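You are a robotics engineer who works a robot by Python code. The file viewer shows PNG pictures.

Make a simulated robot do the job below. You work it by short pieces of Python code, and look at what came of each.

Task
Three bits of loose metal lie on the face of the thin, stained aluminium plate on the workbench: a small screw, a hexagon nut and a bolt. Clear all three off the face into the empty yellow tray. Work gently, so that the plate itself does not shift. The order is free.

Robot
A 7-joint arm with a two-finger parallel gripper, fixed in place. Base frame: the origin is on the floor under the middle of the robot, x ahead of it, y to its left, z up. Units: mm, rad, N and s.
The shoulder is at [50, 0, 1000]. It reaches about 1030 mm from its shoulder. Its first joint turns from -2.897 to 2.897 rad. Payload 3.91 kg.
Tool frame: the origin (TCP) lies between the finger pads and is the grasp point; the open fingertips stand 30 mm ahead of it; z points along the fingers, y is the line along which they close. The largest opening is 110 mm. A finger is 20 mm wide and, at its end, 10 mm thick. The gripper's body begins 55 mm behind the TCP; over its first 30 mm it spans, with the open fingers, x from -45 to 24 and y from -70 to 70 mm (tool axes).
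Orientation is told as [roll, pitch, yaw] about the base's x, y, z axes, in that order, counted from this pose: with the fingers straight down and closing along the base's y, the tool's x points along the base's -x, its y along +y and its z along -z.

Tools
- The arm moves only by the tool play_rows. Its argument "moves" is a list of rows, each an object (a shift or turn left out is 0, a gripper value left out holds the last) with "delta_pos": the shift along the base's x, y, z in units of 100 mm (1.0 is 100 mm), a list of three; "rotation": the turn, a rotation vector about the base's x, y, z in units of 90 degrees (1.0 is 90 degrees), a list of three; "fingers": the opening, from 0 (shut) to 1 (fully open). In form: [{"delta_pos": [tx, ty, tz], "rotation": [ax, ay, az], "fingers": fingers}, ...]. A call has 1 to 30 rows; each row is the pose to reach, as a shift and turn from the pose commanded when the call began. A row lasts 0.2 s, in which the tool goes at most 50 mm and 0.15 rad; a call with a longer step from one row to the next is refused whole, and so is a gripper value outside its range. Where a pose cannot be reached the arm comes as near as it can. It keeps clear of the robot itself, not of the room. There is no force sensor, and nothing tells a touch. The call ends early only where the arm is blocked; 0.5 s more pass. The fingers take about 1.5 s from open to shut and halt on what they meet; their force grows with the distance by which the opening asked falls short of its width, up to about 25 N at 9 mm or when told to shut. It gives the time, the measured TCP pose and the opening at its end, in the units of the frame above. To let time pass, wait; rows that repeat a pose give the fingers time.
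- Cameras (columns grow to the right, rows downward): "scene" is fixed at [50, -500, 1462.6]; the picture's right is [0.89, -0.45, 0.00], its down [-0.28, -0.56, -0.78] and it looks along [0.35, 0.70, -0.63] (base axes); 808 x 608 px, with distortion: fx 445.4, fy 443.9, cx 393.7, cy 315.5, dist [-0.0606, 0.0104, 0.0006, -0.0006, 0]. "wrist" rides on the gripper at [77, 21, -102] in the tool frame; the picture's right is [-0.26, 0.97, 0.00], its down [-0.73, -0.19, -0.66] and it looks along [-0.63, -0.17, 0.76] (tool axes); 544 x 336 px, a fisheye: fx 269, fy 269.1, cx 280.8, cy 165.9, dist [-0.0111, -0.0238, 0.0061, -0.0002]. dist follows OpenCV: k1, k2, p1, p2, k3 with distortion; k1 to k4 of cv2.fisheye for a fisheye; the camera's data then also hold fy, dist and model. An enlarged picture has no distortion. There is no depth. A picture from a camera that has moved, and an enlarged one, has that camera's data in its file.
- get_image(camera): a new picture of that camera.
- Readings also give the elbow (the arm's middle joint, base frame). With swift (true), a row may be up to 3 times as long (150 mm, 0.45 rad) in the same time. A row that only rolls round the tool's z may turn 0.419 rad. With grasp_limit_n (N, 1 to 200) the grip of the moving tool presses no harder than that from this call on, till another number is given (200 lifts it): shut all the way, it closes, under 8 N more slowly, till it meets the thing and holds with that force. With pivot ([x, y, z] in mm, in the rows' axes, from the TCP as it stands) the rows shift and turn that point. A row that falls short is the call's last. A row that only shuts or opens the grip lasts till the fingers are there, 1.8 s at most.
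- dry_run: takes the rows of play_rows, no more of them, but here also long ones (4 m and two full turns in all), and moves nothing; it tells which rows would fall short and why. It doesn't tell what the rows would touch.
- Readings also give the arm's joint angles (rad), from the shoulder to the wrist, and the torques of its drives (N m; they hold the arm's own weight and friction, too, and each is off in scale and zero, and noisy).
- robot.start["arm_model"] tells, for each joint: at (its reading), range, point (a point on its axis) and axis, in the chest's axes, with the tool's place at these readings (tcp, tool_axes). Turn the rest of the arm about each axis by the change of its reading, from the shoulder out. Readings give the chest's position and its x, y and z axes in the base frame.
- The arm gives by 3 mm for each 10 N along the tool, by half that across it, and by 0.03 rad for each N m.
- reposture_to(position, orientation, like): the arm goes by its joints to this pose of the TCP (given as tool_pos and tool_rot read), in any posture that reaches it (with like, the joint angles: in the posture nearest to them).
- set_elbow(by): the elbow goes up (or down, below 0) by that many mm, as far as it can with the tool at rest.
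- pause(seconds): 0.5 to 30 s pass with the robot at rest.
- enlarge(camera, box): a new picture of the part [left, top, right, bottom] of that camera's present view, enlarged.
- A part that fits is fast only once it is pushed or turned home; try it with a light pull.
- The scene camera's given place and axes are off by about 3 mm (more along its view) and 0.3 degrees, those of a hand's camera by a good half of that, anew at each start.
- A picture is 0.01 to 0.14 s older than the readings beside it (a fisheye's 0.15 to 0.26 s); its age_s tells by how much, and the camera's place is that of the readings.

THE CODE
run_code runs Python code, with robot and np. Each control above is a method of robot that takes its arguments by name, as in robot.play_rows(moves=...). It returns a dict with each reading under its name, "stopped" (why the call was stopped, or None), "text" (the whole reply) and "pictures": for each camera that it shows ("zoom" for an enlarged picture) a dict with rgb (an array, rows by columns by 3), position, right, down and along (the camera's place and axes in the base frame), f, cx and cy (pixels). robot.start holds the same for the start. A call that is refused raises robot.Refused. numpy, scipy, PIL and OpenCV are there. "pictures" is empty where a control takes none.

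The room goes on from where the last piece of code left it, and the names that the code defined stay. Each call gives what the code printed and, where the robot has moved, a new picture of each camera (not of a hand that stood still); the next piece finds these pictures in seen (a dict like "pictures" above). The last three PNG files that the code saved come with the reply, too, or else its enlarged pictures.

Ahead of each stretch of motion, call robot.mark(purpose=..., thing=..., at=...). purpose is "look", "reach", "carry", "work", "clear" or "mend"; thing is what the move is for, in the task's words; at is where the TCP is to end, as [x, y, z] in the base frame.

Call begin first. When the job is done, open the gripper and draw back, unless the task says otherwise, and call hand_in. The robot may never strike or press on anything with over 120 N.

Request:
begin()

```text
The code runs in /workdir/runs/start0.
t: 0.0
tool_pos: [325.4, 323.3, 1159.5]
tool_rot: [0.0, 0.0, 0.0]
width: 110.1
joint angles: [-0.853, -0.03, 0.012, 1.84, 0.0, 1.332, 0.866]
joint torques: [0.42, -11.2, 0.03, -10.66, -0.01, 0.01, -0.01]
elbow: [70.0, 19.5, 1421.5]
chest position: [0.4, 0.3, 1001.0]
chest axes: [[1.0, 0.0, 0.0], [0.0, 1.0, -0.0001], [0.0, 0.0001, 1.0]]
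at 0 s; pictures: scene, wrist
```

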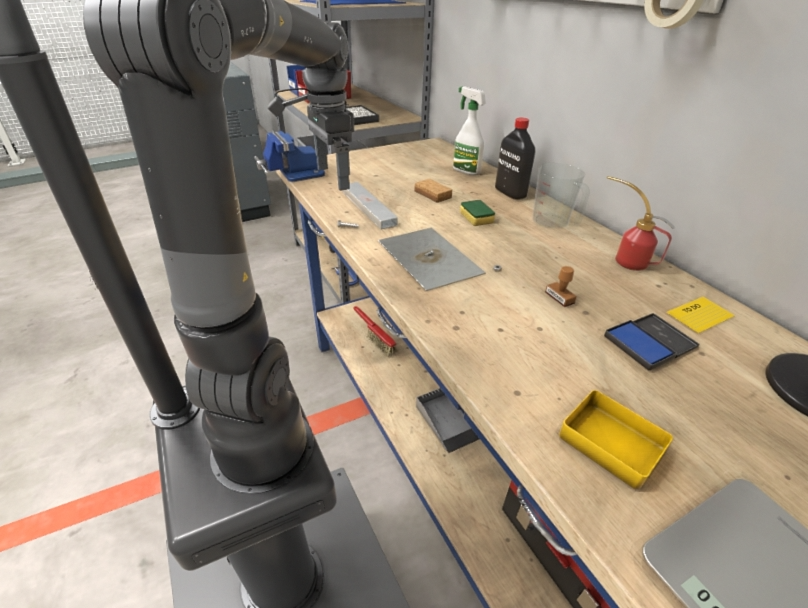

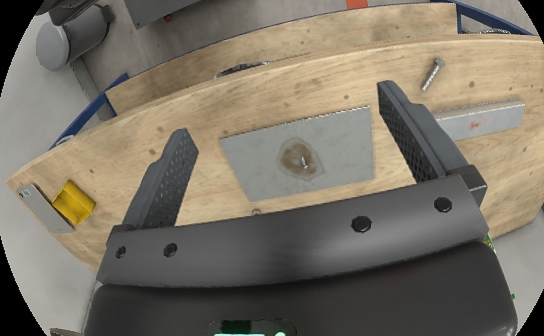

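```python
print(robot.start.keys())
print(robot.start['arm_model'])
for k,v in robot.start['pictures'].items():
    print(k,{a:b for a,b in v.items() if a!='rgb'})
r=robot.enlarge(camera='scene',box=[320,190,520,310])
r2=robot.enlarge(camera='scene',box=[385,220,485,295])
r3=robot.enlarge(camera='wrist',box=[210,90,390,220])
print(r['text'])
```

```text
dict_keys(['stopped', 'text', 't', 'tool_pos', 'tool_rot', 'width', 'joint angles', 'joint torques', 'elbow', 'chest position', 'chest axes', 'pictures', 'arm_model'])
{'at': [-0.85312, -0.02915, 0.01257, 1.83993, 0.00035, 1.33081, 0.86551], 'range': [[-2.86234, 2.86234], [-1.46608, 2.05949], [-2.56563, 2.56563], [0.03491, 2.56563], [-2.86234, 2.86234], [-2.00713, 2.00713], [-3.00197, 3.00197]], 'point': [[50.0, 0.0, -179.8], [50.0, -0.1, 0.2], [47.6, -2.8, 126.2], [67.6, 20.9, 421.2], [154.3, 122.7, 429.3], [325.5, 323.9, 364.6], [325.5, 323.9, 294.6]], 'axis': [[0.0, 0.0001, -1.0], [-0.7534, 0.6576, 0.0], [-0.0192, -0.022, 0.9996], [-0.7615, 0.6481, -0.0004], [0.6296, 0.7396, -0.2377], [-0.7615, 0.6482, 0.0], [0.0, 0.0, -1.0]], 'slides': [False, False, False, False, False, False, False], 'tcp': [325.5, 323.9, 159.6], 'tool_axes': [[-1.0, 0.0, 0.0], [0.0, 1.0, 0.0], [0.0, 0.0, -1.0]]}
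scene {'position': array([  50. , -500. , 1462.6]), 'right': array([ 0.8946, -0.4469,  0.    ]), 'down': array([-0.2799, -0.5604, -0.7795]), 'along': array([ 0.3484,  0.6973, -0.6264]), 'f': 445.4, 'cx': 393.7, 'cy': 315.5, 'fy': 443.9, 'dist': array([-0.0606,  0.0104,  0.0006, -0.0006,  0.    ]), 'model': 'radial', 'age_s': 0.048}
wrist {'position': array([ 247.1,  345.4, 1260.9]), 'right': array([ 0.2585,  0.966 , -0.0011]), 'down': array([ 0.7304, -0.1947,  0.6546]), 'along': array([ 0.6322, -0.17  , -0.7559]), 'f': 269.0, 'cx': 280.8, 'cy': 165.9, 'fy': 269.1, 'dist': array([-0.0111, -0.0238,  0.0061, -0.0002]), 'model': 'fisheye', 'age_s': 0.183}
4.00 times; it has an f, cx and cy of its own
at 0 s; pictures: 002_zoom.png, 003_zoom.png, 004_zoom.png
```

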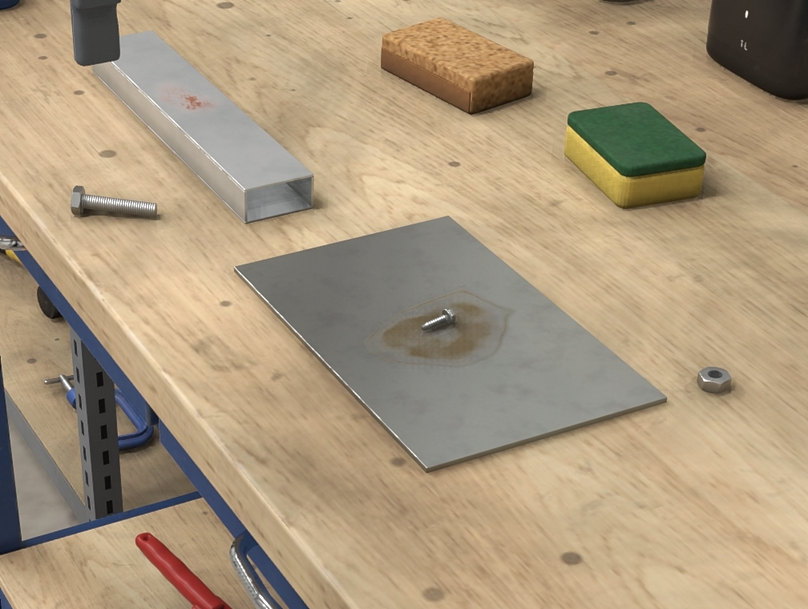

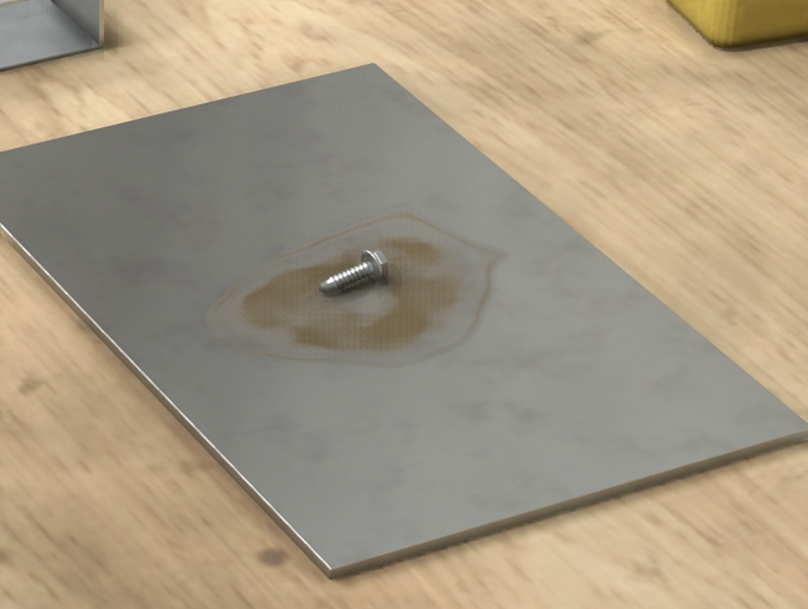

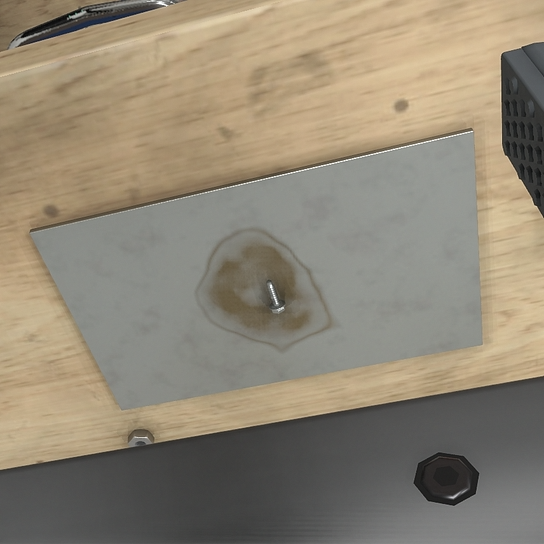

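```python
a=robot.enlarge(camera='scene',box=[540,370,700,500])
b=robot.enlarge(camera='scene',box=[600,420,808,608])
c=robot.enlarge(camera='scene',box=[250,80,560,300])
```

```text
at 0 s; pictures: 005_zoom.png, 006_zoom.png, 007_zoom.png
```

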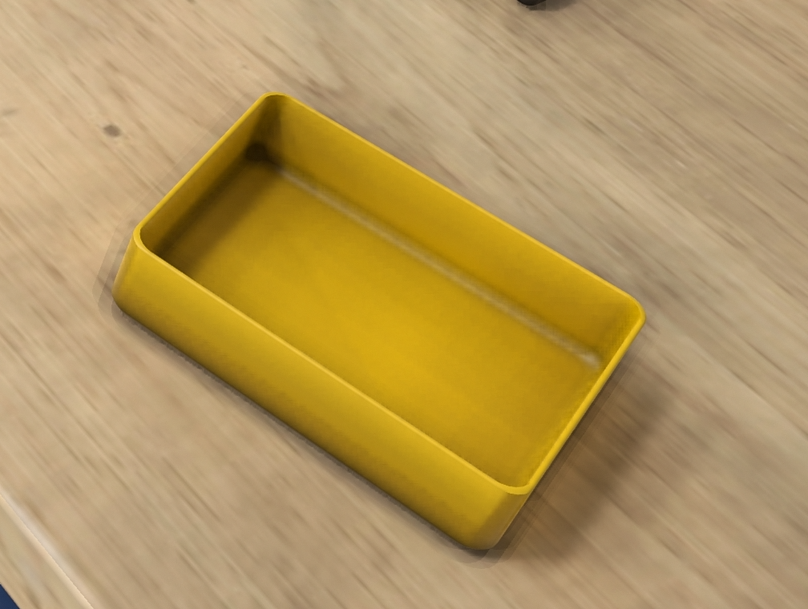

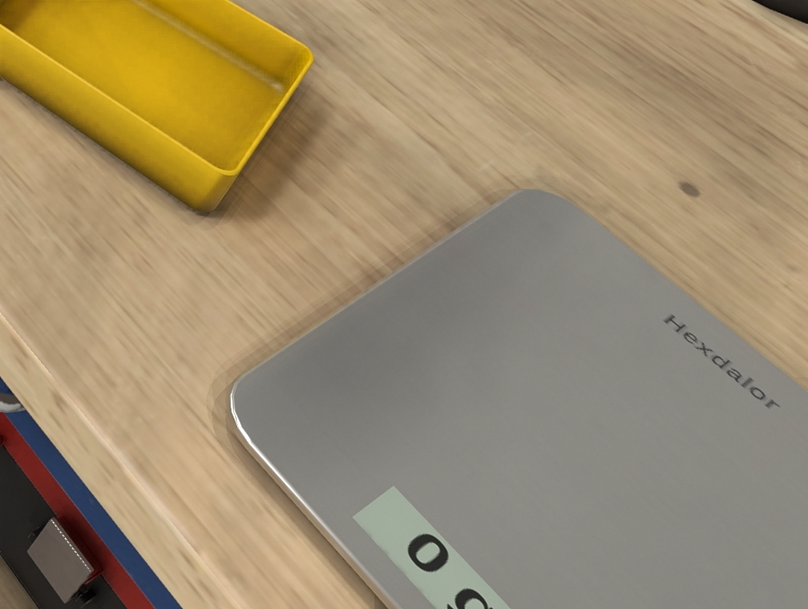

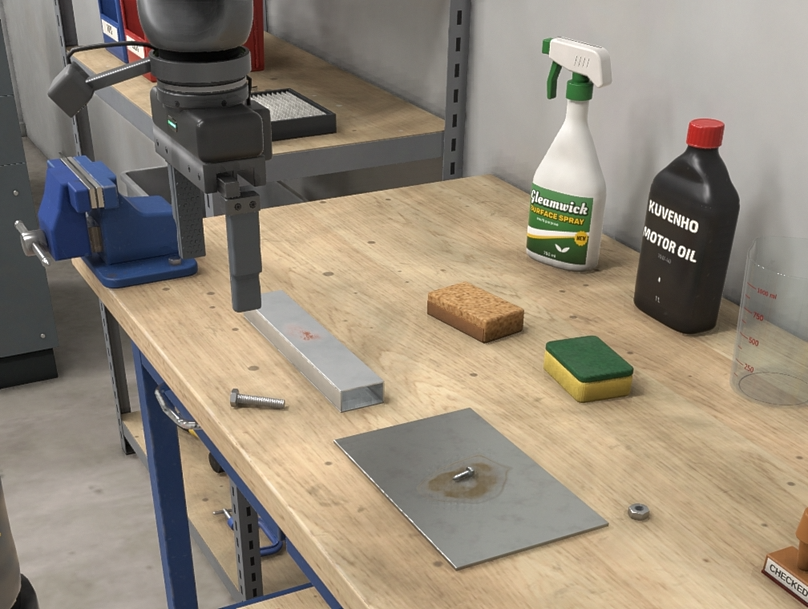

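```python
zn=robot.enlarge(camera='scene',box=[465,245,529,293])
zb=robot.enlarge(camera='scene',box=[316,200,380,248])
c=robot.enlarge(camera='scene',box=[500,160,808,420])
```

```text
at 0 s; pictures: 008_zoom.png, 009_zoom.png, 010_zoom.png
```

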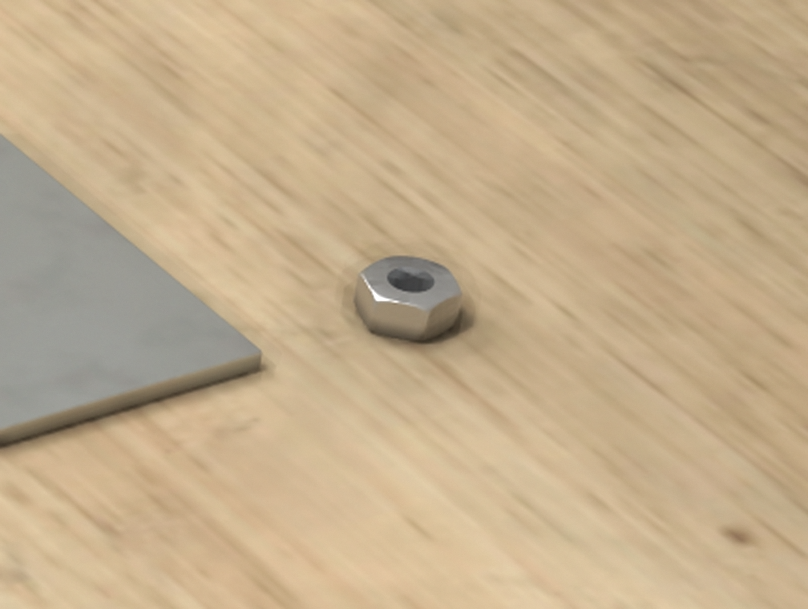

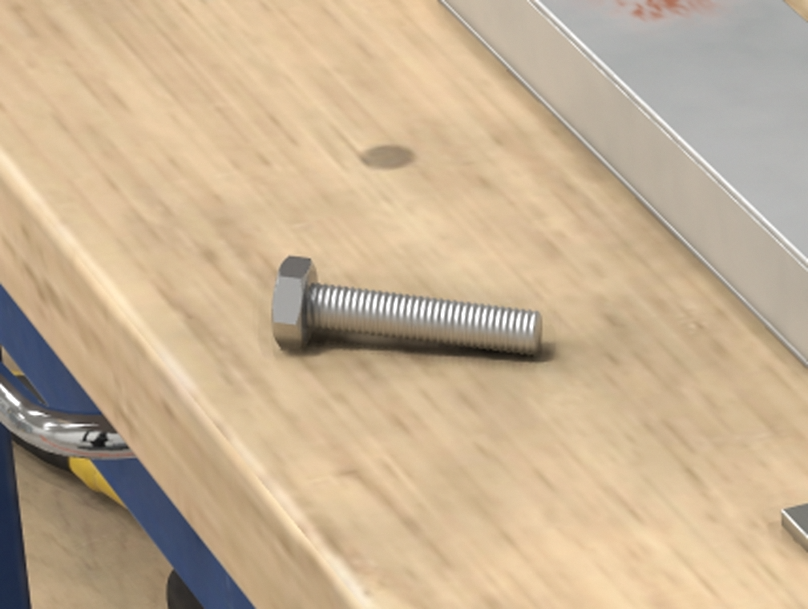

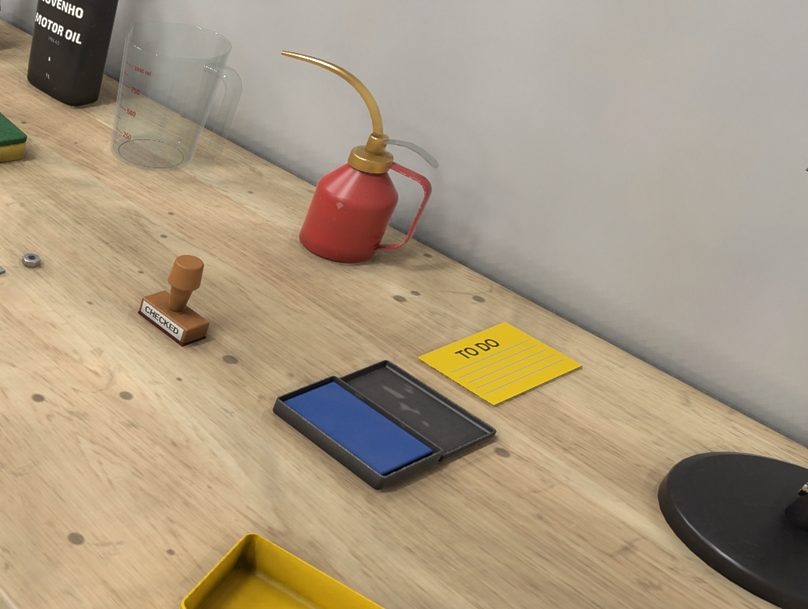

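```python
import cv2
from PIL import Image
def ray(p,u,v):
    m=p.get('model')
    if m=='fisheye':
        K=np.array([[p['f'],0,p['cx']],[0,p['fy'],p['cy']],[0,0,1]])
        x,y=cv2.fisheye.undistortPoints(np.array([[[u,v]]],float),K,np.array(p['dist']))[0,0]
    elif m=='radial':
        K=np.array([[p['f'],0,p['cx']],[0,p['fy'],p['cy']],[0,0,1]])
        x,y=cv2.undistortPoints(np.array([[[u,v]]],float),K,np.array(p['dist']))[0,0]
    else:
        x=(u-p['cx'])/p['f'];y=(v-p['cy'])/p.get('fy',p['f'])
    d=x*np.array(p['right'])+y*np.array(p['down'])+np.array(p['along'])
    return np.array(p['position'],float),d/np.linalg.norm(d)
def onz(p,u,v,z):
    o,d=ray(p,u,v);return o+d*(z-o[2])/d[2]
def tri(*rs):
    A=np.zeros((3,3));b=np.zeros(3)
    for o,d in rs:
        M=np.eye(3)-np.outer(d,d);A+=M;b+=M@o
    x=np.linalg.solve(A,b)
    return x,[round(float(np.linalg.norm(np.cross(x-o,d))),2) for o,d in rs]
def proj(p,X):
    X=np.atleast_2d(X)-p['position']
    c=np.stack([X@p['right'],X@p['down'],X@p['along']],1)
    m=p.get('model')
    K=np.array([[p['f'],0,p['cx']],[0,p.get('fy',p['f']),p['cy']],[0,0,1]])
    if m=='fisheye':
        return cv2.fisheye.projectPoints(c[None],np.zeros(3),np.zeros(3),K,np.array(p['dist']))[0][0]
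    if m=='radial':
        return cv2.projectPoints(c,np.zeros(3),np.zeros(3),K,np.array(p['dist']))[0][:,0]
    return np.stack([c[:,0]/c[:,2]*K[0,0]+K[0,2],c[:,1]/c[:,2]*K[1,1]+K[1,2]],1)
np.set_printoptions(precision=2,suppress=True)
Z=lambda r:r['pictures']['zoom']
S1,S2,W1=Z(r),Z(r2),Z(r3)
print({a:b for a,b in S1.items() if a!='rgb'}, S1['rgb'].shape)
print({a:b for a,b in W1.items() if a!='rgb'}, W1['rgb'].shape)
pairs={'nl':((235,267),(472,129)),'fl':((449,216),(482,344)),'fr':((666,398),(122,409)),'nr':((427,468),(30,231)),'nut':((714,375),(141,440)),'tip':((423,328),(269,282)),'head':((450,318),(278,308))}
for k,(s,w) in pairs.items():
    print(k,*tri(ray(S1,*s),ray(W1,*w)))
wb=robot.enlarge(camera='wrist',box=[400,45,465,105])
ws=robot.enlarge(camera='wrist',box=[270,130,335,190])
wt=robot.enlarge(camera='wrist',box=[35,165,115,240])
```

```text
{'position': array([  50. , -500. , 1462.6]), 'right': array([ 0.89, -0.45,  0.  ]), 'down': array([-0.28, -0.56, -0.78]), 'along': array([ 0.35,  0.7 , -0.63]), 'f': 1783.0, 'cx': 296.9, 'cy': 570.3, 'age_s': 0.048} (609, 808, 3)
{'position': array([ 247.1,  345.4, 1260.9]), 'right': array([ 0.26,  0.97, -0.  ]), 'down': array([ 0.73, -0.19,  0.65]), 'along': array([ 0.63, -0.17, -0.76]), 'f': 752.9, 'cx': 208.8, 'cy': 306.5, 'age_s': 0.183} (544, 544, 3)
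nl [470.19 431.72 893.  ] [0.63, 0.63]
fl [631.91 431.83 893.51] [1.52, 1.52]
fr [627.85 177.85 896.94] [1.66, 1.66]
nr [467.51 177.18 897.29] [0.11, 0.11]
nut [662.94 181.06 899.81] [0.63, 0.63]
tip [539.02 305.2  898.38] [1.15, 1.15]
head [559.19 306.52 899.91] [1.79, 1.79]
at 0 s; pictures: 011_zoom.png, 012_zoom.png, 013_zoom.png
```

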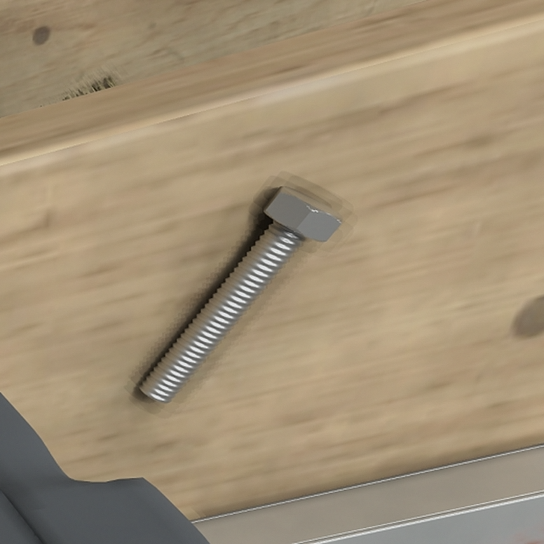

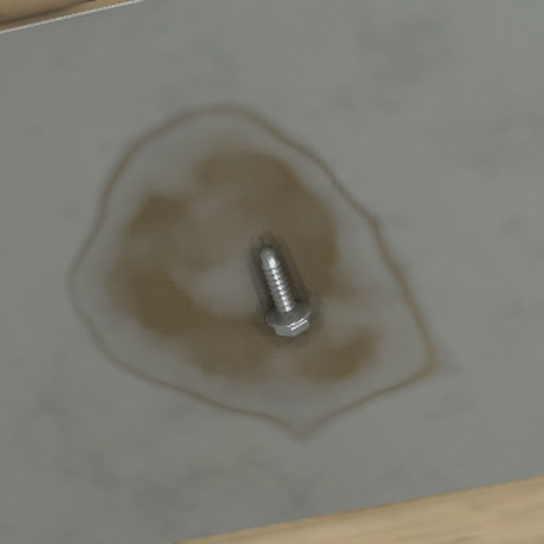

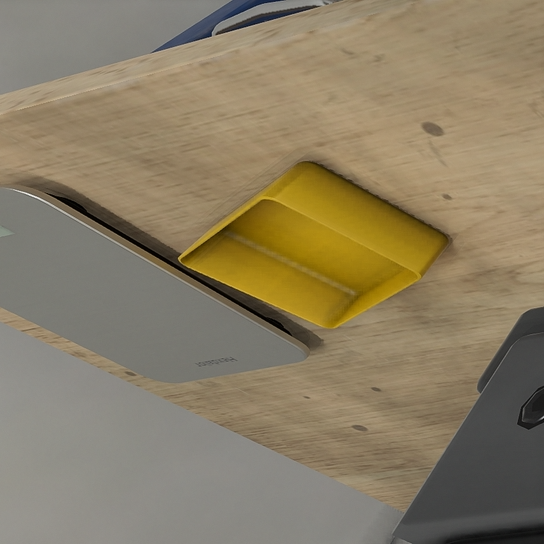

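```python
SB,SN,ST,WB,WS,WT=Z(zb),Z(zn),Z(a),Z(wb),Z(ws),Z(wt)
print('bolt tip',*tri(ray(SB,539,333),ray(WB,153,394)))
print('bolt neck',*tri(ray(SB,312,307),ray(WB,290,232)))
print('bolt headtop',*tri(ray(SB,279,303),ray(WB,310,203)))
for k,(s,w) in {'A':((135,236),(421,277)),'B':((272,94),(333,328)),'C':((645,313),(179,260)),'D':((520,492),(262,196))}.items():
    print(k,*tri(ray(ST,*s),ray(WT,*w)), onz(ST,*s,925))
print(onz(ST,115,303,892),onz(ST,485,549,892))
print('scale',onz(Z(b),232,400,910),onz(Z(b),530,189,910))
sc=robot.start['pictures']['scene']
print('stamp',onz(sc,561,298,892),'tube',onz(S1,246,222,892),onz(S1,313,207,892),onz(S1,246,190,912),onz(S1,95,66,912))
print('edge',onz(S1,100,300,892),onz(S1,400,590,892))
```

```text
bolt tip [456.02 528.14 892.32] [0.44, 0.44]
bolt neck [414.92 557.81 894.55] [0.23, 0.23]
bolt headtop [408.21 561.16 895.35] [0.59, 0.59]
A [ 521.14 -224.19  910.54] [37.33, 37.33] [ 463.04 -244.25  925.  ]
B [ 525.54 -238.49  972.51] [13.48, 13.48] [ 551.43 -218.87  925.  ]
C [ 508.33 -355.34  961.65] [30.32, 30.32] [ 587.75 -340.42  925.  ]
D [ 506.55 -357.97  887.37] [17.92, 17.92] [ 498.43 -365.86  925.  ]
[ 462.12 -246.85  892.  ] [ 500.07 -366.03  892.  ]
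scale [ 426.58 -431.08  910.  ] [ 626.78 -428.53  910.  ]
stamp [719.74  27.36 892.  ] tube [504.36 486.28 892.  ] [554.63 485.37 892.  ] [507.77 492.68 912.  ] [492.55 729.45 912.  ]
edge [377.88 433.66 892.  ] [406.76  97.79 892.  ]
at 0 s; pictures: none, as the robot has not moved
```

```python
for k,(s,w) in {'A':((135,236),(262,196)),'B':((272,94),(421,277)),'C':((645,313),(333,328)),'D':((520,492),(179,260))}.items():
    print(k,*tri(ray(ST,*s),ray(WT,*w)), onz(ST,*s,925))
print(*tri(ray(ST,115,303),ray(WT,305,161)))
# knots on the bench
for s,w in [((225,303),(401,106)),((398,462),(51,212))]:
    print(*tri(ray(S1,*s),ray(W1,*w)))
print(*tri(ray(SB,387,156),ray(WB,535,316)))
print(*tri(ray(ST,112,131),ray(WT,432,129)))
f1=robot.enlarge(camera='wrist',box=[130,110,230,210])
f2=robot.enlarge(camera='wrist',box=[360,65,460,165])
W0=robot.start['pictures']['wrist']
T0=np.array(robot.start['tool_pos'])
for sy in(-1,1):
  for sx in (-1,1):
    X=T0+[10*sx,55*sy,-30]
    print(sy,sx,proj(Z(f1 if sy<0 else f2),X))
```

```text
A [ 455.12 -249.1   935.13] [0.1, 0.1] [ 463.04 -244.25  925.  ]
B [ 548.15 -221.78  932.3 ] [2.58, 2.58] [ 551.43 -218.87  925.  ]
C [ 584.95 -341.67  930.78] [2.11, 2.11] [ 587.75 -340.42  925.  ]
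D [ 491.54 -367.98  933.63] [0.24, 0.24] [ 498.43 -365.86  925.  ]
[ 456.63 -250.63  900.85] [0.73, 0.73]
[447.29 396.44 891.14] [0.04, 0.04]
[459.2  193.29 894.27] [0.63, 0.63]
[463.76 637.88 885.33] [0.47, 0.47]
[ 491.48 -189.52  884.56] [23.12, 23.12]
-1 -1 [[336.26 139.82]]
-1 1 [[406.03 256.34]]
1 -1 [[ 57.66 203.99]]
1 1 [[ 61.56 326.43]]
at 0 s; pictures: 014_zoom.png, 015_zoom.png
```

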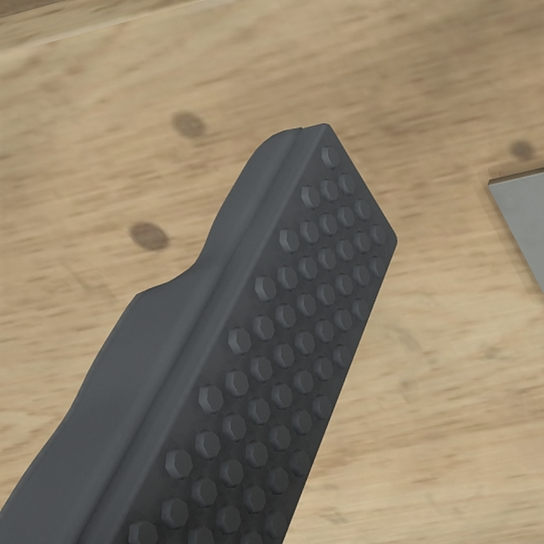

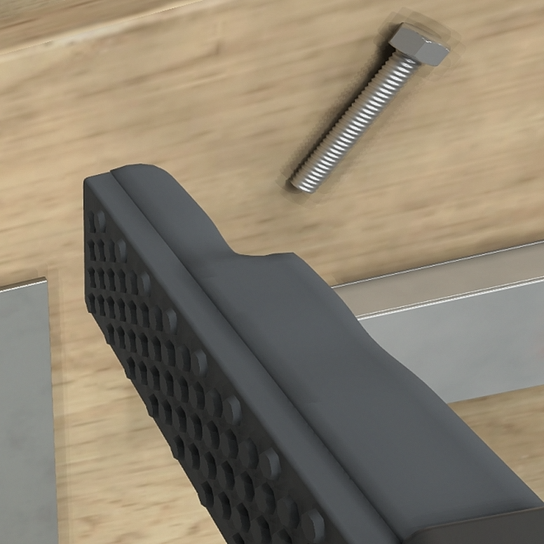

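```python
from scipy.spatial.transform import Rotation as Rot
from scipy.interpolate import PchipInterpolator, CubicSpline
cmd={'p':np.array([325.4,323.6,1159.6]),'yaw':0.0,'f':1.0}
def mkrows(P,Y,F):
    return [{'delta_pos':[float(x) for x in (p-cmd['p'])/100],'rotation':[0,0,float((y-cmd['yaw'])/90)],'fingers':float(np.clip(f,0,1))} for p,y,f in zip(P,Y,F)]
def plan(way,yaw=None,f=None,vmax=42,rmax=7.5,nmin=3,yspan=(0,1),fspan=(0,1),rad=60):
    pts=[cmd['p']]+[np.array(w,float) for w in way]
    # polyline with rounded corners
    path=[pts[0]]
    for i in range(1,len(pts)-1):
        a,b,c=pts[i-1:i+2]
        la,lc=np.linalg.norm(a-b),np.linalg.norm(c-b)
        ra=min(rad,la*(0.5 if i>1 else 0.7)); rc=min(rad,lc*(0.5 if i<len(pts)-2 else 0.7))
        s=b+(a-b)/la*ra; e=b+(c-b)/lc*rc
        for t in np.linspace(0,1,15): path.append((1-t)**2*s+2*t*(1-t)*b+t*t*e)
    path.append(pts[-1]); path=np.array(path)
    L=np.r_[0,np.cumsum(np.linalg.norm(np.diff(path,axis=0),axis=1))]
    yaw=cmd['yaw'] if yaw is None else yaw; f=cmd['f'] if f is None else f
    sm=lambda x:(lambda c:c*c*(3-2*c))(np.clip(x,0,1))
    for n in range(nmin,31):
        tt=(np.arange(n)+0.5)/n
        ramp=min(0.5,4.0/n)
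        v=np.sin(np.pi/2*np.clip(np.minimum(tt,1-tt)/ramp,0,1))
        s=np.cumsum(v)/v.sum()
        P=np.stack([np.interp(s*L[-1],L,path[:,k]) for k in range(3)],1)
        Y=cmd['yaw']+(yaw-cmd['yaw'])*sm((s-yspan[0])/(yspan[1]-yspan[0]))
        F=cmd['f']+(f-cmd['f'])*np.clip((s-fspan[0])/(fspan[1]-fspan[0]),0,1)
        if np.linalg.norm(np.diff(np.vstack([cmd['p'],P]),axis=0),axis=1).max()<=vmax and np.abs(np.diff(np.r_[cmd['yaw'],Y])).max()<=rmax: return P,Y,F
    raise Exception('too long')
def play(P,Y,F,**kw):
    res=robot.play_rows(moves=mkrows(P,Y,F),**kw)
    cmd.update(p=np.array(P[-1],float),yaw=float(Y[-1]),f=float(F[-1]))
    print(res['text']); print('cmd',cmd)
    return res
def go(way,yaw=None,f=None,kw={},**k): return play(*plan(way,yaw,f,**k),**kw)
def grip(f,**kw): return play([cmd['p']],[cmd['yaw']],[f],**kw)
P=np.array([[428,548,990],[428,548,922],[428,548,1020],[520,-295,1020],[520,-295,945],[520,-295,1020],[552,306,990],[552,306,925],[552,306,1000],[663,181,990],[663,181,922.]])
Y=[-34.5,-34.5,-34.5,17,17,17,3,3,3,0,0]
print(robot.dry_run(moves=mkrows(P,Y,[.4]*len(P)))['text'])
for X in [(408,561,895),(456,528,892)]: print(X)
h=onz(WB,310,203,897);t=onz(WB,153,394,894);print(h,t,np.degrees(np.arctan2(*(t-h)[[1,0]])))
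h=onz(SB,279,303,897);t=onz(SB,539,333,894);print(h,t,np.degrees(np.arctan2(*(t-h)[[1,0]])))
```

```text
every row is in reach
(408, 561, 895)
(456, 528, 892)
[406.85 560.15 897.  ] [454.57 527.26 894.  ] -34.58052892365909
[407.84 558.34 897.  ] [455.37 525.44 894.  ] -34.69510930903572
at 0 s; pictures: scene, wrist
```

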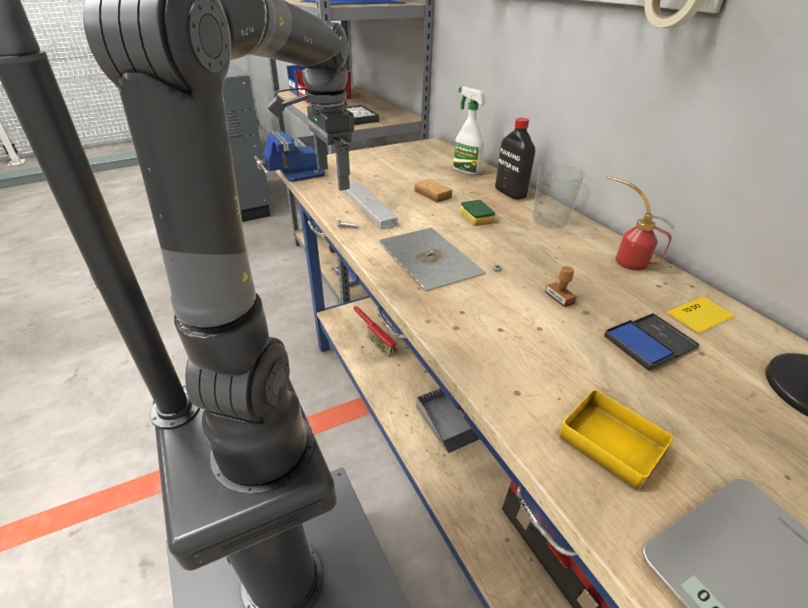

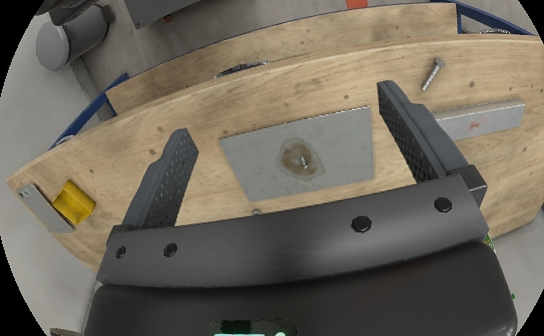

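```python
g0=robot.enlarge(camera='scene',box=[295,130,375,200]); G0=Z(g0)
robot.mark(purpose='reach',thing='bolt',at=[427,546.5,970])
res=go([[427,546.5,1030],[427,546.5,970]],yaw=-34.6,f=0.36,yspan=(0,.85),fspan=(0,.8))
R1=res
w=robot.enlarge(camera='wrist',box=[200,50,360,210]); WB2=Z(w)
g1=robot.enlarge(camera='scene',box=[305,175,385,245]); G1=Z(g1)
```

```text
t: 2.7
tool_pos: [429.9, 547.2, 966.0]
tool_rot: [-0.001, -0.005, -0.605]
width: 39.0
joint angles: [-0.972, 0.658, -0.009, 1.356, 0.002, 1.129, 1.569]
joint torques: [-0.11, -25.97, 0.11, -10.42, 0.03, 0.03, 0.02]
elbow: [213.2, 239.1, 1307.9]
joints allow a turn about the tool's z of: [1.92, -5.061]
chest position: [0.5, 0.3, 1001.0]
chest axes: [[1.0, 0.0, -0.0001], [0.0, 1.0, -0.0001], [0.0001, 0.0001, 1.0]]
cmd {'p': array([427. , 546.5, 970. ]), 'yaw': -34.6, 'f': 0.36}
at 3 s; pictures: scene, wrist, 018_zoom.png, 020_zoom.png, 021_zoom.png
```

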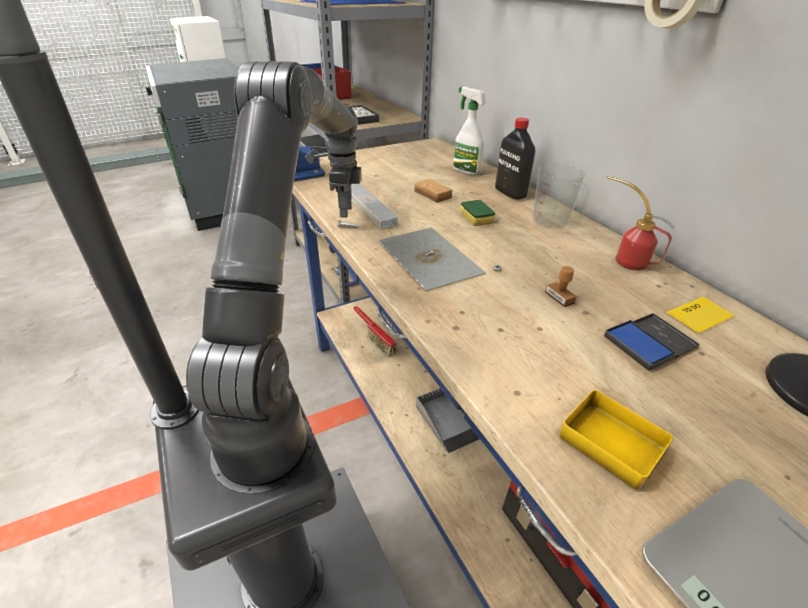

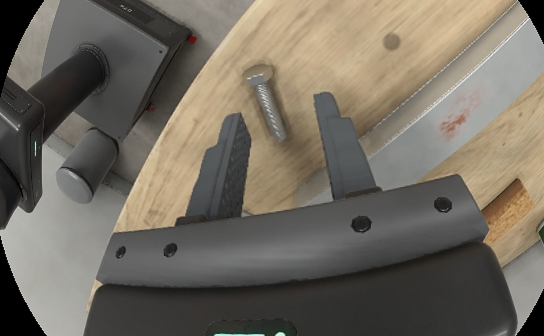

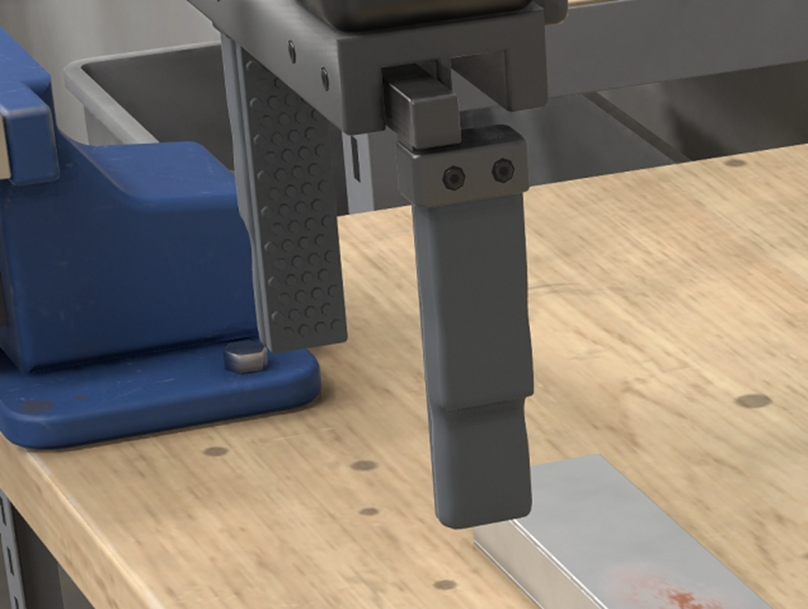

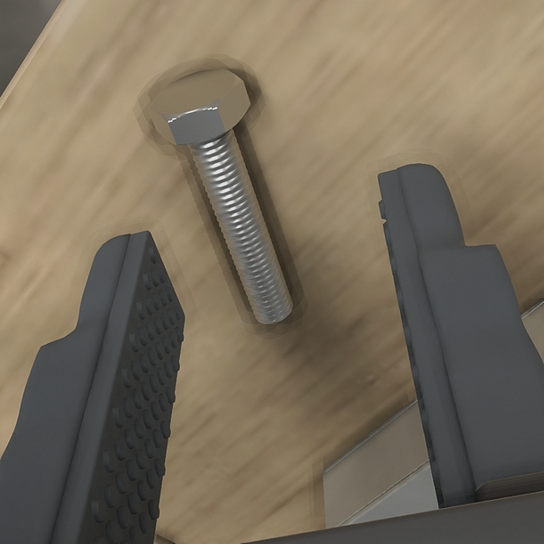

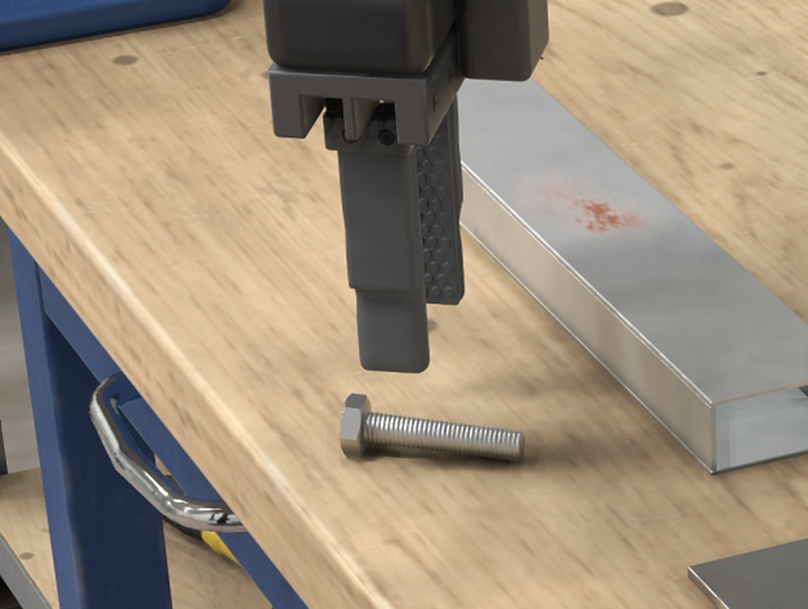

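```python
q=robot.get_image(camera='wrist'); print(q['text']); print(q.keys())
print({a:b for a,b in q['pictures']['wrist'].items() if a!='rgb'})
print({a:b for a,b in WB2.items() if a!='rgb'})
print({a:b for a,b in seen['wrist'].items() if a!='rgb'})
print(R1['pictures'].keys())
print(*tri(ray(WB,153,394),ray(WB2,274,311)), *tri(ray(SB,539,333),ray(WB2,274,311)))
print(*tri(ray(WB,310,203),ray(WB2,199,98)), *tri(ray(SB,279,303),ray(WB2,199,98)))
```

```text
taken
dict_keys(['stopped', 'text', 'taken', 'pictures'])
{'position': array([ 376.2,  609.1, 1068.5]), 'right': array([ 0.76,  0.65, -0.  ]), 'down': array([ 0.49, -0.57,  0.66]), 'along': array([ 0.43, -0.5 , -0.75]), 'f': 269.0, 'cx': 280.8, 'cy': 165.9, 'fy': 269.1, 'dist': array([-0.01, -0.02,  0.01, -0.  ]), 'model': 'fisheye', 'age_s': 0.196}
{'position': array([ 376.2,  609.1, 1068.5]), 'right': array([ 0.76,  0.65, -0.  ]), 'down': array([ 0.49, -0.57,  0.66]), 'along': array([ 0.43, -0.5 , -0.75]), 'f': 825.0, 'cx': 274.7, 'cy': 398.5, 'age_s': 0.196}
{'position': array([ 376.2,  609.1, 1068.5]), 'right': array([ 0.76,  0.65, -0.  ]), 'down': array([ 0.49, -0.57,  0.66]), 'along': array([ 0.43, -0.5 , -0.75]), 'f': 269.0, 'cx': 280.8, 'cy': 165.9, 'fy': 269.1, 'dist': array([-0.01, -0.02,  0.01, -0.  ]), 'model': 'fisheye', 'age_s': 0.196}
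dict_keys([])
[449.2  521.6  905.69] [1.09, 1.09] [452.89 517.63 898.59] [0.67, 0.67]
[403.33 552.8  909.16] [1.74, 1.74] [405.66 549.73 901.7 ] [0.72, 0.72]
at 3 s; pictures: none, as the robot has not moved
```

```python
d=robot.dry_run(moves=mkrows([cmd['p']],[cmd['yaw']],[cmd['f']])); print({k:v for k,v in d.items() if k!='pictures'})
def Rtool(rot): return Rot.from_euler('xyz',rot).as_matrix()@np.diag([-1,1,-1.])
for G,rd in ((G0,robot.start),(G1,R1)):
    Rt=Rtool(rd['tool_rot']);T=np.array(rd['tool_pos']);h=rd['width']/2
    for c in [(10,h+1.5,30),(-10,h+1.5,30),(10,-h-10,30),(-10,-h-10,30)]:
        print(c,proj(G,T+Rt@np.array(c)))
for Wp,rd in ((W0,robot.start),(WB2,R1)):
    Rt=Rtool(rd['tool_rot']);T=np.array(rd['tool_pos'])
    print(Rt.T@(Wp['position']-T), Rt.T@Wp['right']*1000,Rt.T@Wp['along']*1000)
w2=robot.enlarge(camera='wrist',box=[340,10,520,190]); WB3=Z(w2)
```

```text
{'stopped': None, 'text': 'every row is in reach', 'every row is in reach': ''}
(10, 56.55, 30) [[264.8  327.62]]
(-10, 56.55, 30) [[342.51 314.36]]
(10, -65.05, 30) [[445.28 506.82]]
(-10, -65.05, 30) [[529.36 490.74]]
(10, 21.0, 30) [[398.46 282.01]]
(-10, 21.0, 30) [[459.99 285.59]]
(10, -29.5, 30) [[361.18 352.52]]
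(-10, -29.5, 30) [[424.69 356.36]]
[  78.3   22.1 -101.4] [-258.5  966.     1.1] [-632.2 -170.   755.9]
[  78.86   20.27 -102.92] [-259.44  965.79    0.83] [-633.4  -170.8   754.75]
at 3 s; pictures: scene, wrist, 025_zoom.png
```

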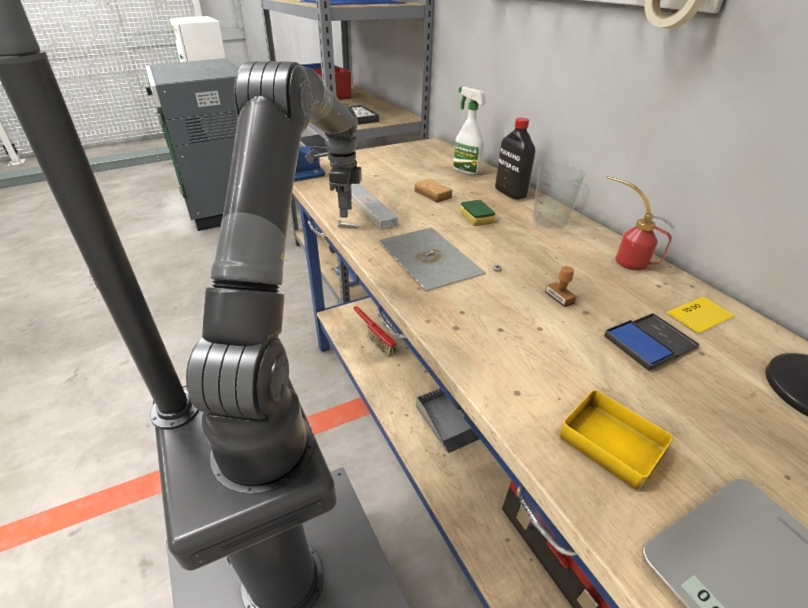

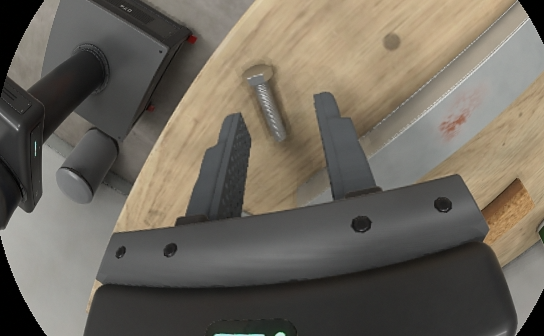

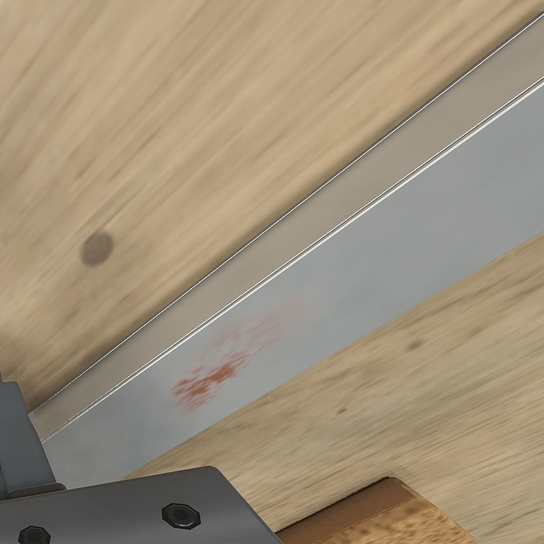

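```python
def ortho(p,x0,x1,y0,y1,z,res=0.5):
    xs=np.arange(x0,x1,res);ys=np.arange(y0,y1,res)
    Xg,Yg=np.meshgrid(xs,ys,indexing='ij')
    X=np.stack([Xg.ravel(),Yg.ravel(),np.full(Xg.size,float(z))],1)
    uv=proj(p,X).reshape(*Xg.shape,2).astype(np.float32)
    return cv2.remap(np.ascontiguousarray(p['rgb']),uv[...,0],uv[...,1],cv2.INTER_CUBIC)
WF1=q['pictures']['wrist']
ims=[ortho(p,360,580,450,720,900,0.7) for p in (S1,G1,SB,W0,WB,Z(f2),WB2,WB3,WF1)]
Image.fromarray(np.vstack([np.hstack(ims[i:i+3]) for i in (0,3,6)])).save('o.png')
```

```text
at 3 s; pictures: o.png
```

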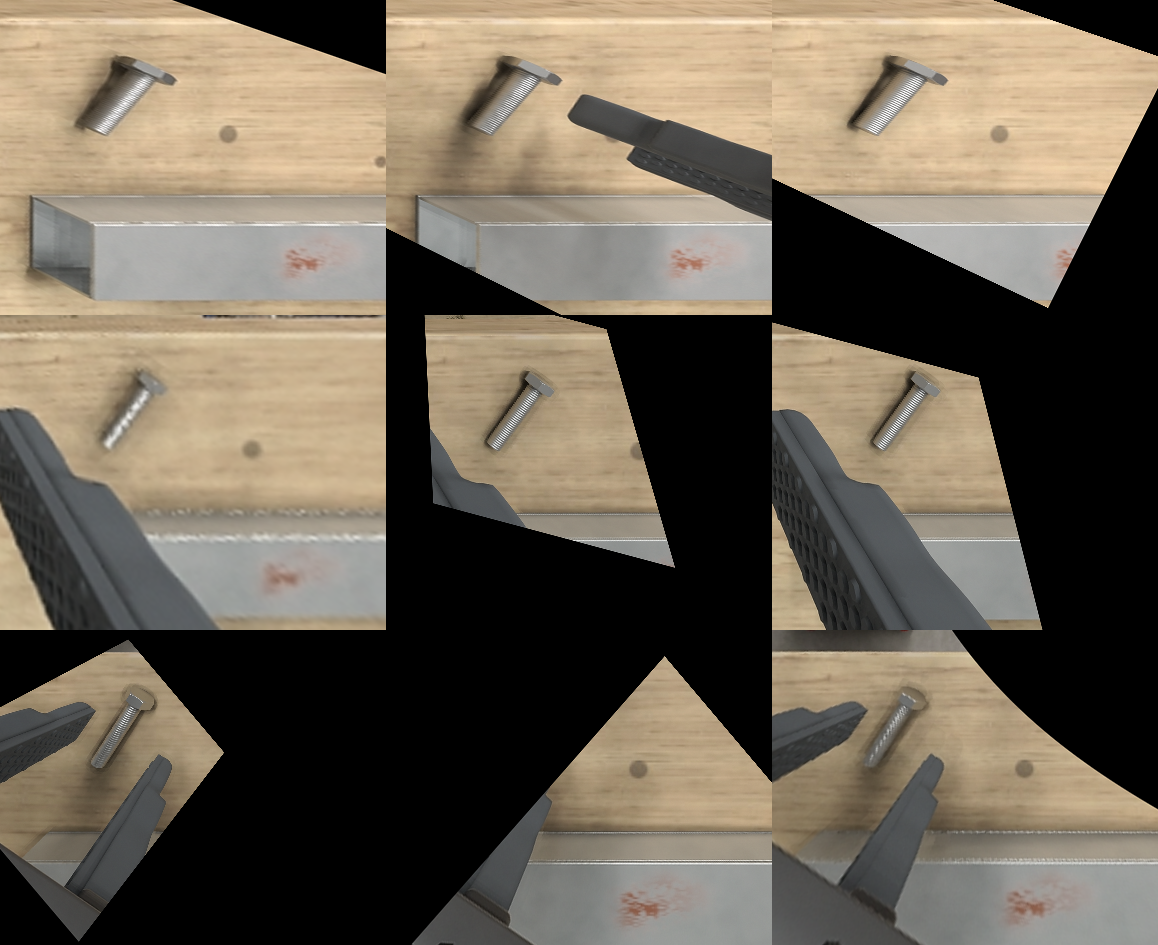

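```python
from scipy.optimize import least_squares
def cen(p,u,v,r):
    im=p['rgb'].astype(float); g=im[...,0]
    u0,v0=int(round(u)),int(round(v))
    ys,xs=np.mgrid[max(0,v0-r):min(g.shape[0],v0+r+1),max(0,u0-r):min(g.shape[1],u0+r+1)]
    pa=g[ys,xs]; bg=np.percentile(pa,70); lo=np.percentile(pa,2)
    w=np.clip((bg-pa)/(bg-lo)-0.4,0,0.4)
    return ((w*xs).sum()/w.sum(),(w*ys).sum()/w.sum())
F1,F2=Z(f1),Z(f2)
SK=Z(robot.enlarge(camera='scene',box=[420,290,540,380]))
for nm,uv in (('K4',(188,124)),('K5',(149,236))):
    X=onz(F1,*uv,900);print(nm,X,proj(SK,X))
print(proj(W0,[454,626,900]),cen(W0,*proj(W0,[454,626,900])[0],5))
print(onz(WT,432,129,900),proj(SK,onz(WT,432,129,900)))
```

```text
K4 [415.27  86.36 900.  ] [[ 40.7  198.77]]
K5 [455.47  43.8  900.  ] [[231.7  242.12]]
[[471.35  83.91]] (np.float64(471.25009416195854), np.float64(84.0568738229755))
[ 456.13 -147.35  900.  ] [[650.39 683.97]]
at 3 s; pictures: 027_zoom.png
```

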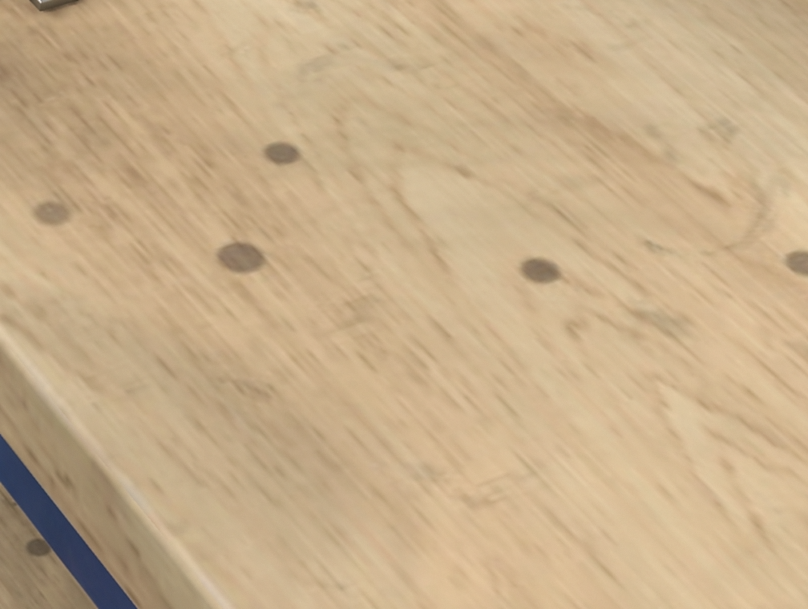

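```python
views={0:robot.start,1:R1}
viewcam={0:W0,1:WB2}
obs=[] # (name, view or 's', pic, uv, sigma mm)
def add(n,v,p,uv,r=None,s=0.3): obs.append((n,v,p,cen(p,*uv,r) if r else uv,s))
add('K1','s',SB,(387,156),35);add('K1',0,W0,(471,84),5,0.5);add('K1',1,WB3,(97,248),25)
add('K2','s',S1,(225,303),10);add('K2',0,W1,(401,106),11)
add('K3','s',S1,(398,462),8,.6);add('K3',0,F1,(521,150),16)
add('K4','s',SK,(52,213),25);add('K4',0,F1,(188,124),22)
add('K5','s',SK,(240,257),30);add('K5',0,F1,(149,236),25)
add('Ktube','s',G1,(714,473),s=.6);add('Ktube',1,WB2,(324,474),s=.8)
for k,(s_,w_) in pairs.items():
    n={'nl':'Pnl','fl':'Pfl','fr':'Pfr','nr':'Pnr'}.get(k,k)
    add(n,'s',S1,s_,s=.6);add(n,0,W1,w_,s=.6)
add('btip','s',SB,(539,333),s=.5);add('btip',0,WB,(153,394),s=.5);add('btip',1,WB2,(273,313),s=.5)
add('bhead','s',SB,(279,303),s=.6);add('bhead',0,WB,(310,203),s=.6);add('bhead',1,WB2,(199,100),s=.6)
for k,(s_,w_) in {'TA':((135,236),(262,196)),'TB':((272,94),(421,277)),'TC':((645,313),(333,328)),'TD':((520,492),(179,260))}.items():
    add(k,'s',ST,s_,s=2.5);add(k,0,WT,w_,s=2.5)
# finger corners: (view of tool, camera, pic, uv, sx, sy)
fobs=[(0,'s',G0,(272,352),1,1),(0,'s',G0,(346,342),-1,1),(1,'s',G1,(462,304),-1,1),
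      (0,0,F1,(328,124),1,-1),(0,0,F1,(397,241),-1,-1),(0,0,F2,(84,179),1,1),(0,0,F2,(87,305),-1,1),
      (1,1,WB2,(148,231),1,-1),(1,1,WB2,(185,319),-1,-1),(1,1,WB2,(378,173),1,1)]
def solve(verbose=True):
    names=sorted({o[0] for o in obs}); vs=sorted(views)
    rays=[ray(o[2],*o[3]) for o in obs]; frays=[ray(o[2],*o[3]) for o in fobs]
    X0=[]
    for n in names:
        rs=[r_ for o,r_ in zip(obs,rays) if o[0]==n]
        X0.append(tri(*rs)[0] if len(rs)>1 else rs[0][0]+rs[0][1]*(900-rs[0][0][2])/rs[0][1][2])
    nv=len(vs)
    def unpack(x):
        return x[:6],x[6:12],x[12:17],x[17:17+6*nv].reshape(nv,6),x[17+6*nv:].reshape(-1,3)
    def mk(x):
        sc_,wm,ex,vp,X=unpack(x)
        def cor(v,o,d):
            if v=='s': return o+sc_[:3],Rot.from_rotvec(sc_[3:]/1000).apply(d)
            Rt=Rtool(views[v]['tool_rot']);e=vp[vs.index(v)]
            return o+Rt@wm[:3]+e[:3],Rot.from_rotvec((Rt@wm[3:]+e[3:])/1000).apply(d)
        return cor
    def pe(X,o,d):
        a=np.cross(d,[0.3,0.9,0.1]);a/=np.linalg.norm(a);b=np.cross(d,a)
        return np.array([(X-o)@a,(X-o)@b])
    def fun(x,det=False):
        sc_,wm,ex,vp,X=unpack(x);cor=mk(x);out=[];dd=[]
        for o,(oo,d) in zip(obs,rays):
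            e=pe(X[names.index(o[0])],*cor(o[1],oo,d));out+=list(e/o[4]);dd.append((o[0],o[1],e))
        for o,(oo,d) in zip(fobs,frays):
            rd=views[o[0]];Rt=Rtool(rd['tool_rot']);e=vp[vs.index(o[0])]
            c=np.array([o[4]*(10+ex[2]),o[5]*(rd['width']/2+ex[3]),30+ex[4]])
            # tool pose from the camera's place (nominal mount)
            T=viewcam[o[0]]['position']-Rt@MOUNT+e[:3]
            Xf=T+Rot.from_rotvec(e[3:]/1000).apply(Rt@c)
            ee=pe(Xf,*cor(o[1],oo,d));out+=list(ee/0.4);dd.append(('finger',o[1],ee))
        for n,Xi in zip(names,X):
            if n[0]=='K': out.append((Xi[2]-ex[0])/0.1)
            if n[0]=='P': out.append((Xi[2]-ex[0]-ex[1])/0.1)
        out+=list(sc_[:3]/3)+list(sc_[3:]/4)+list(wm[:3]/1.7)+list(wm[3:]/2.5)+[(ex[1]-3)/0.6,ex[2]/0.5,(ex[3]-1)/1,ex[4]/0.3]
        out+=list((vp[:,:3]/0.7).ravel())+list((vp[:,3:]/1.5).ravel())
        return dd if det else np.array(out)
    x0=np.r_[np.zeros(12),900,3,0,1,0,np.zeros(6*nv),np.ravel(X0)]
    s=least_squares(fun,x0,loss='soft_l1',f_scale=2)
    sc_,wm,ex,vp,X=unpack(s.x); C=np.sqrt(np.diag(np.linalg.inv(s.jac.T@s.jac)))
    if verbose:
        print('cost',s.cost,len(s.fun)-len(x0));print('scene',sc_,'wrist',wm,'ex',ex,'sd',C[12:17]);print(vp)
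        for n,Xi in zip(names,X): print(n,Xi)
        print([(a,b,c) for a,b,c in fun(s.x,True) if np.linalg.norm(c)>0.7])
    return dict(zip(names,X)),mk(s.x),ex
MOUNT=np.array([78,21.2,-102.1])
LM,cor,ex=solve()
```

```text
cost 19.32237788764848 54
scene [ 0.1   0.21  1.87  3.36 -1.84  1.4 ] wrist [-2.68 -0.98  1.73 -0.07 -0.86  1.53] ex [900.25   2.76  -0.13   1.36  -0.03] sd [0.81 0.38 0.15 0.27 0.3 ]
[[ 0.17 -0.19 -0.07  0.08 -1.07 -0.52]
 [-0.18  0.18 -0.03  0.45  0.64  0.03]]
K1 [457.97 623.79 900.24]
K2 [444.76 393.37 900.25]
K3 [458.64 195.   900.25]
K4 [418.52  86.41 900.26]
K5 [457.64  43.6  900.25]
Ktube [501.53 482.94 900.27]
Pfl [626.42 427.67 903.01]
Pfr [625.42 178.77 903.01]
Pnl [466.96 427.49 903.01]
Pnr [466.76 178.79 903.01]
TA [ 456.31 -245.84  936.75]
TB [ 548.74 -218.7   934.51]
TC [ 585.58 -338.75  932.66]
TD [ 492.73 -365.03  934.91]
bhead [405.06 550.73 908.74]
btip [451.39 519.2  905.17]
head [556.27 305.69 907.31]
nut [660.22 181.82 905.83]
tip [536.31 304.42 905.89]
[('nut', 's', array([-0.72,  0.32])), ('nut', 0, array([ 0.79, -0.22])), ('head', 's', array([ 0.81, -0.37])), ('head', 0, array([-0.91,  0.22])), ('bhead', 's', array([ 0.96, -0.36])), ('bhead', 1, array([-1.42,  0.05])), ('TA', 's', array([-0.83,  0.26])), ('TA', 0, array([ 0.79, -0.35])), ('TB', 's', array([ 1.39, -0.48])), ('TB', 0, array([-1.35,  0.57])), ('TC', 's', array([ 0.83, -0.28])), ('TC', 0, array([-0.79,  0.36])), ('TD', 's', array([-0.69,  0.21])), ('TD', 0, array([ 0.64, -0.31]))]
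at 3 s; pictures: none, as the robot has not moved
```

```python
def tcp(rd,wp): return wp['position']-Rtool(rd['tool_rot'])@MOUNT
now=(tcp(R1,WB2)+np.array(R1['tool_pos']))/2
off=now-cmd['p'];print(now,off)
tgt=np.array([424.9,537.2,933.0])
robot.mark(purpose='reach',thing='bolt',at=tgt.tolist())
c=tgt-off
R2=go([c+[0,0,18],c],yaw=-34.2,vmax=14)
WB4=Z(robot.enlarge(camera='wrist',box=[200,50,360,210]))
G2=Z(robot.enlarge(camera='scene',box=[315,195,379,243]))
print(tcp(R2,WB4))
```

```text
[429.28 547.06 966.41] [ 2.28  0.56 -3.59]
t: 4.0
tool_pos: [423.5, 537.3, 934.6]
tool_rot: [-0.003, -0.005, -0.595]
width: 39.0
joint angles: [-0.972, 0.656, -0.007, 1.443, 0.0, 1.042, 1.562]
joint torques: [0.57, -26.41, 0.06, -9.78, 0.06, -0.11, -0.06]
elbow: [212.4, 237.8, 1308.7]
joints allow a turn about the tool's z of: [2.094, -5.236]
chest position: [0.5, 0.3, 1001.0]
chest axes: [[1.0, 0.0, -0.0001], [0.0, 1.0, -0.0001], [0.0001, 0.0001, 1.0]]
cmd {'p': array([422.62, 536.64, 936.59]), 'yaw': -34.2, 'f': 0.36}
[420.16 535.38 935.96]
at 4 s; pictures: scene, wrist, 029_zoom.png, 030_zoom.png
```

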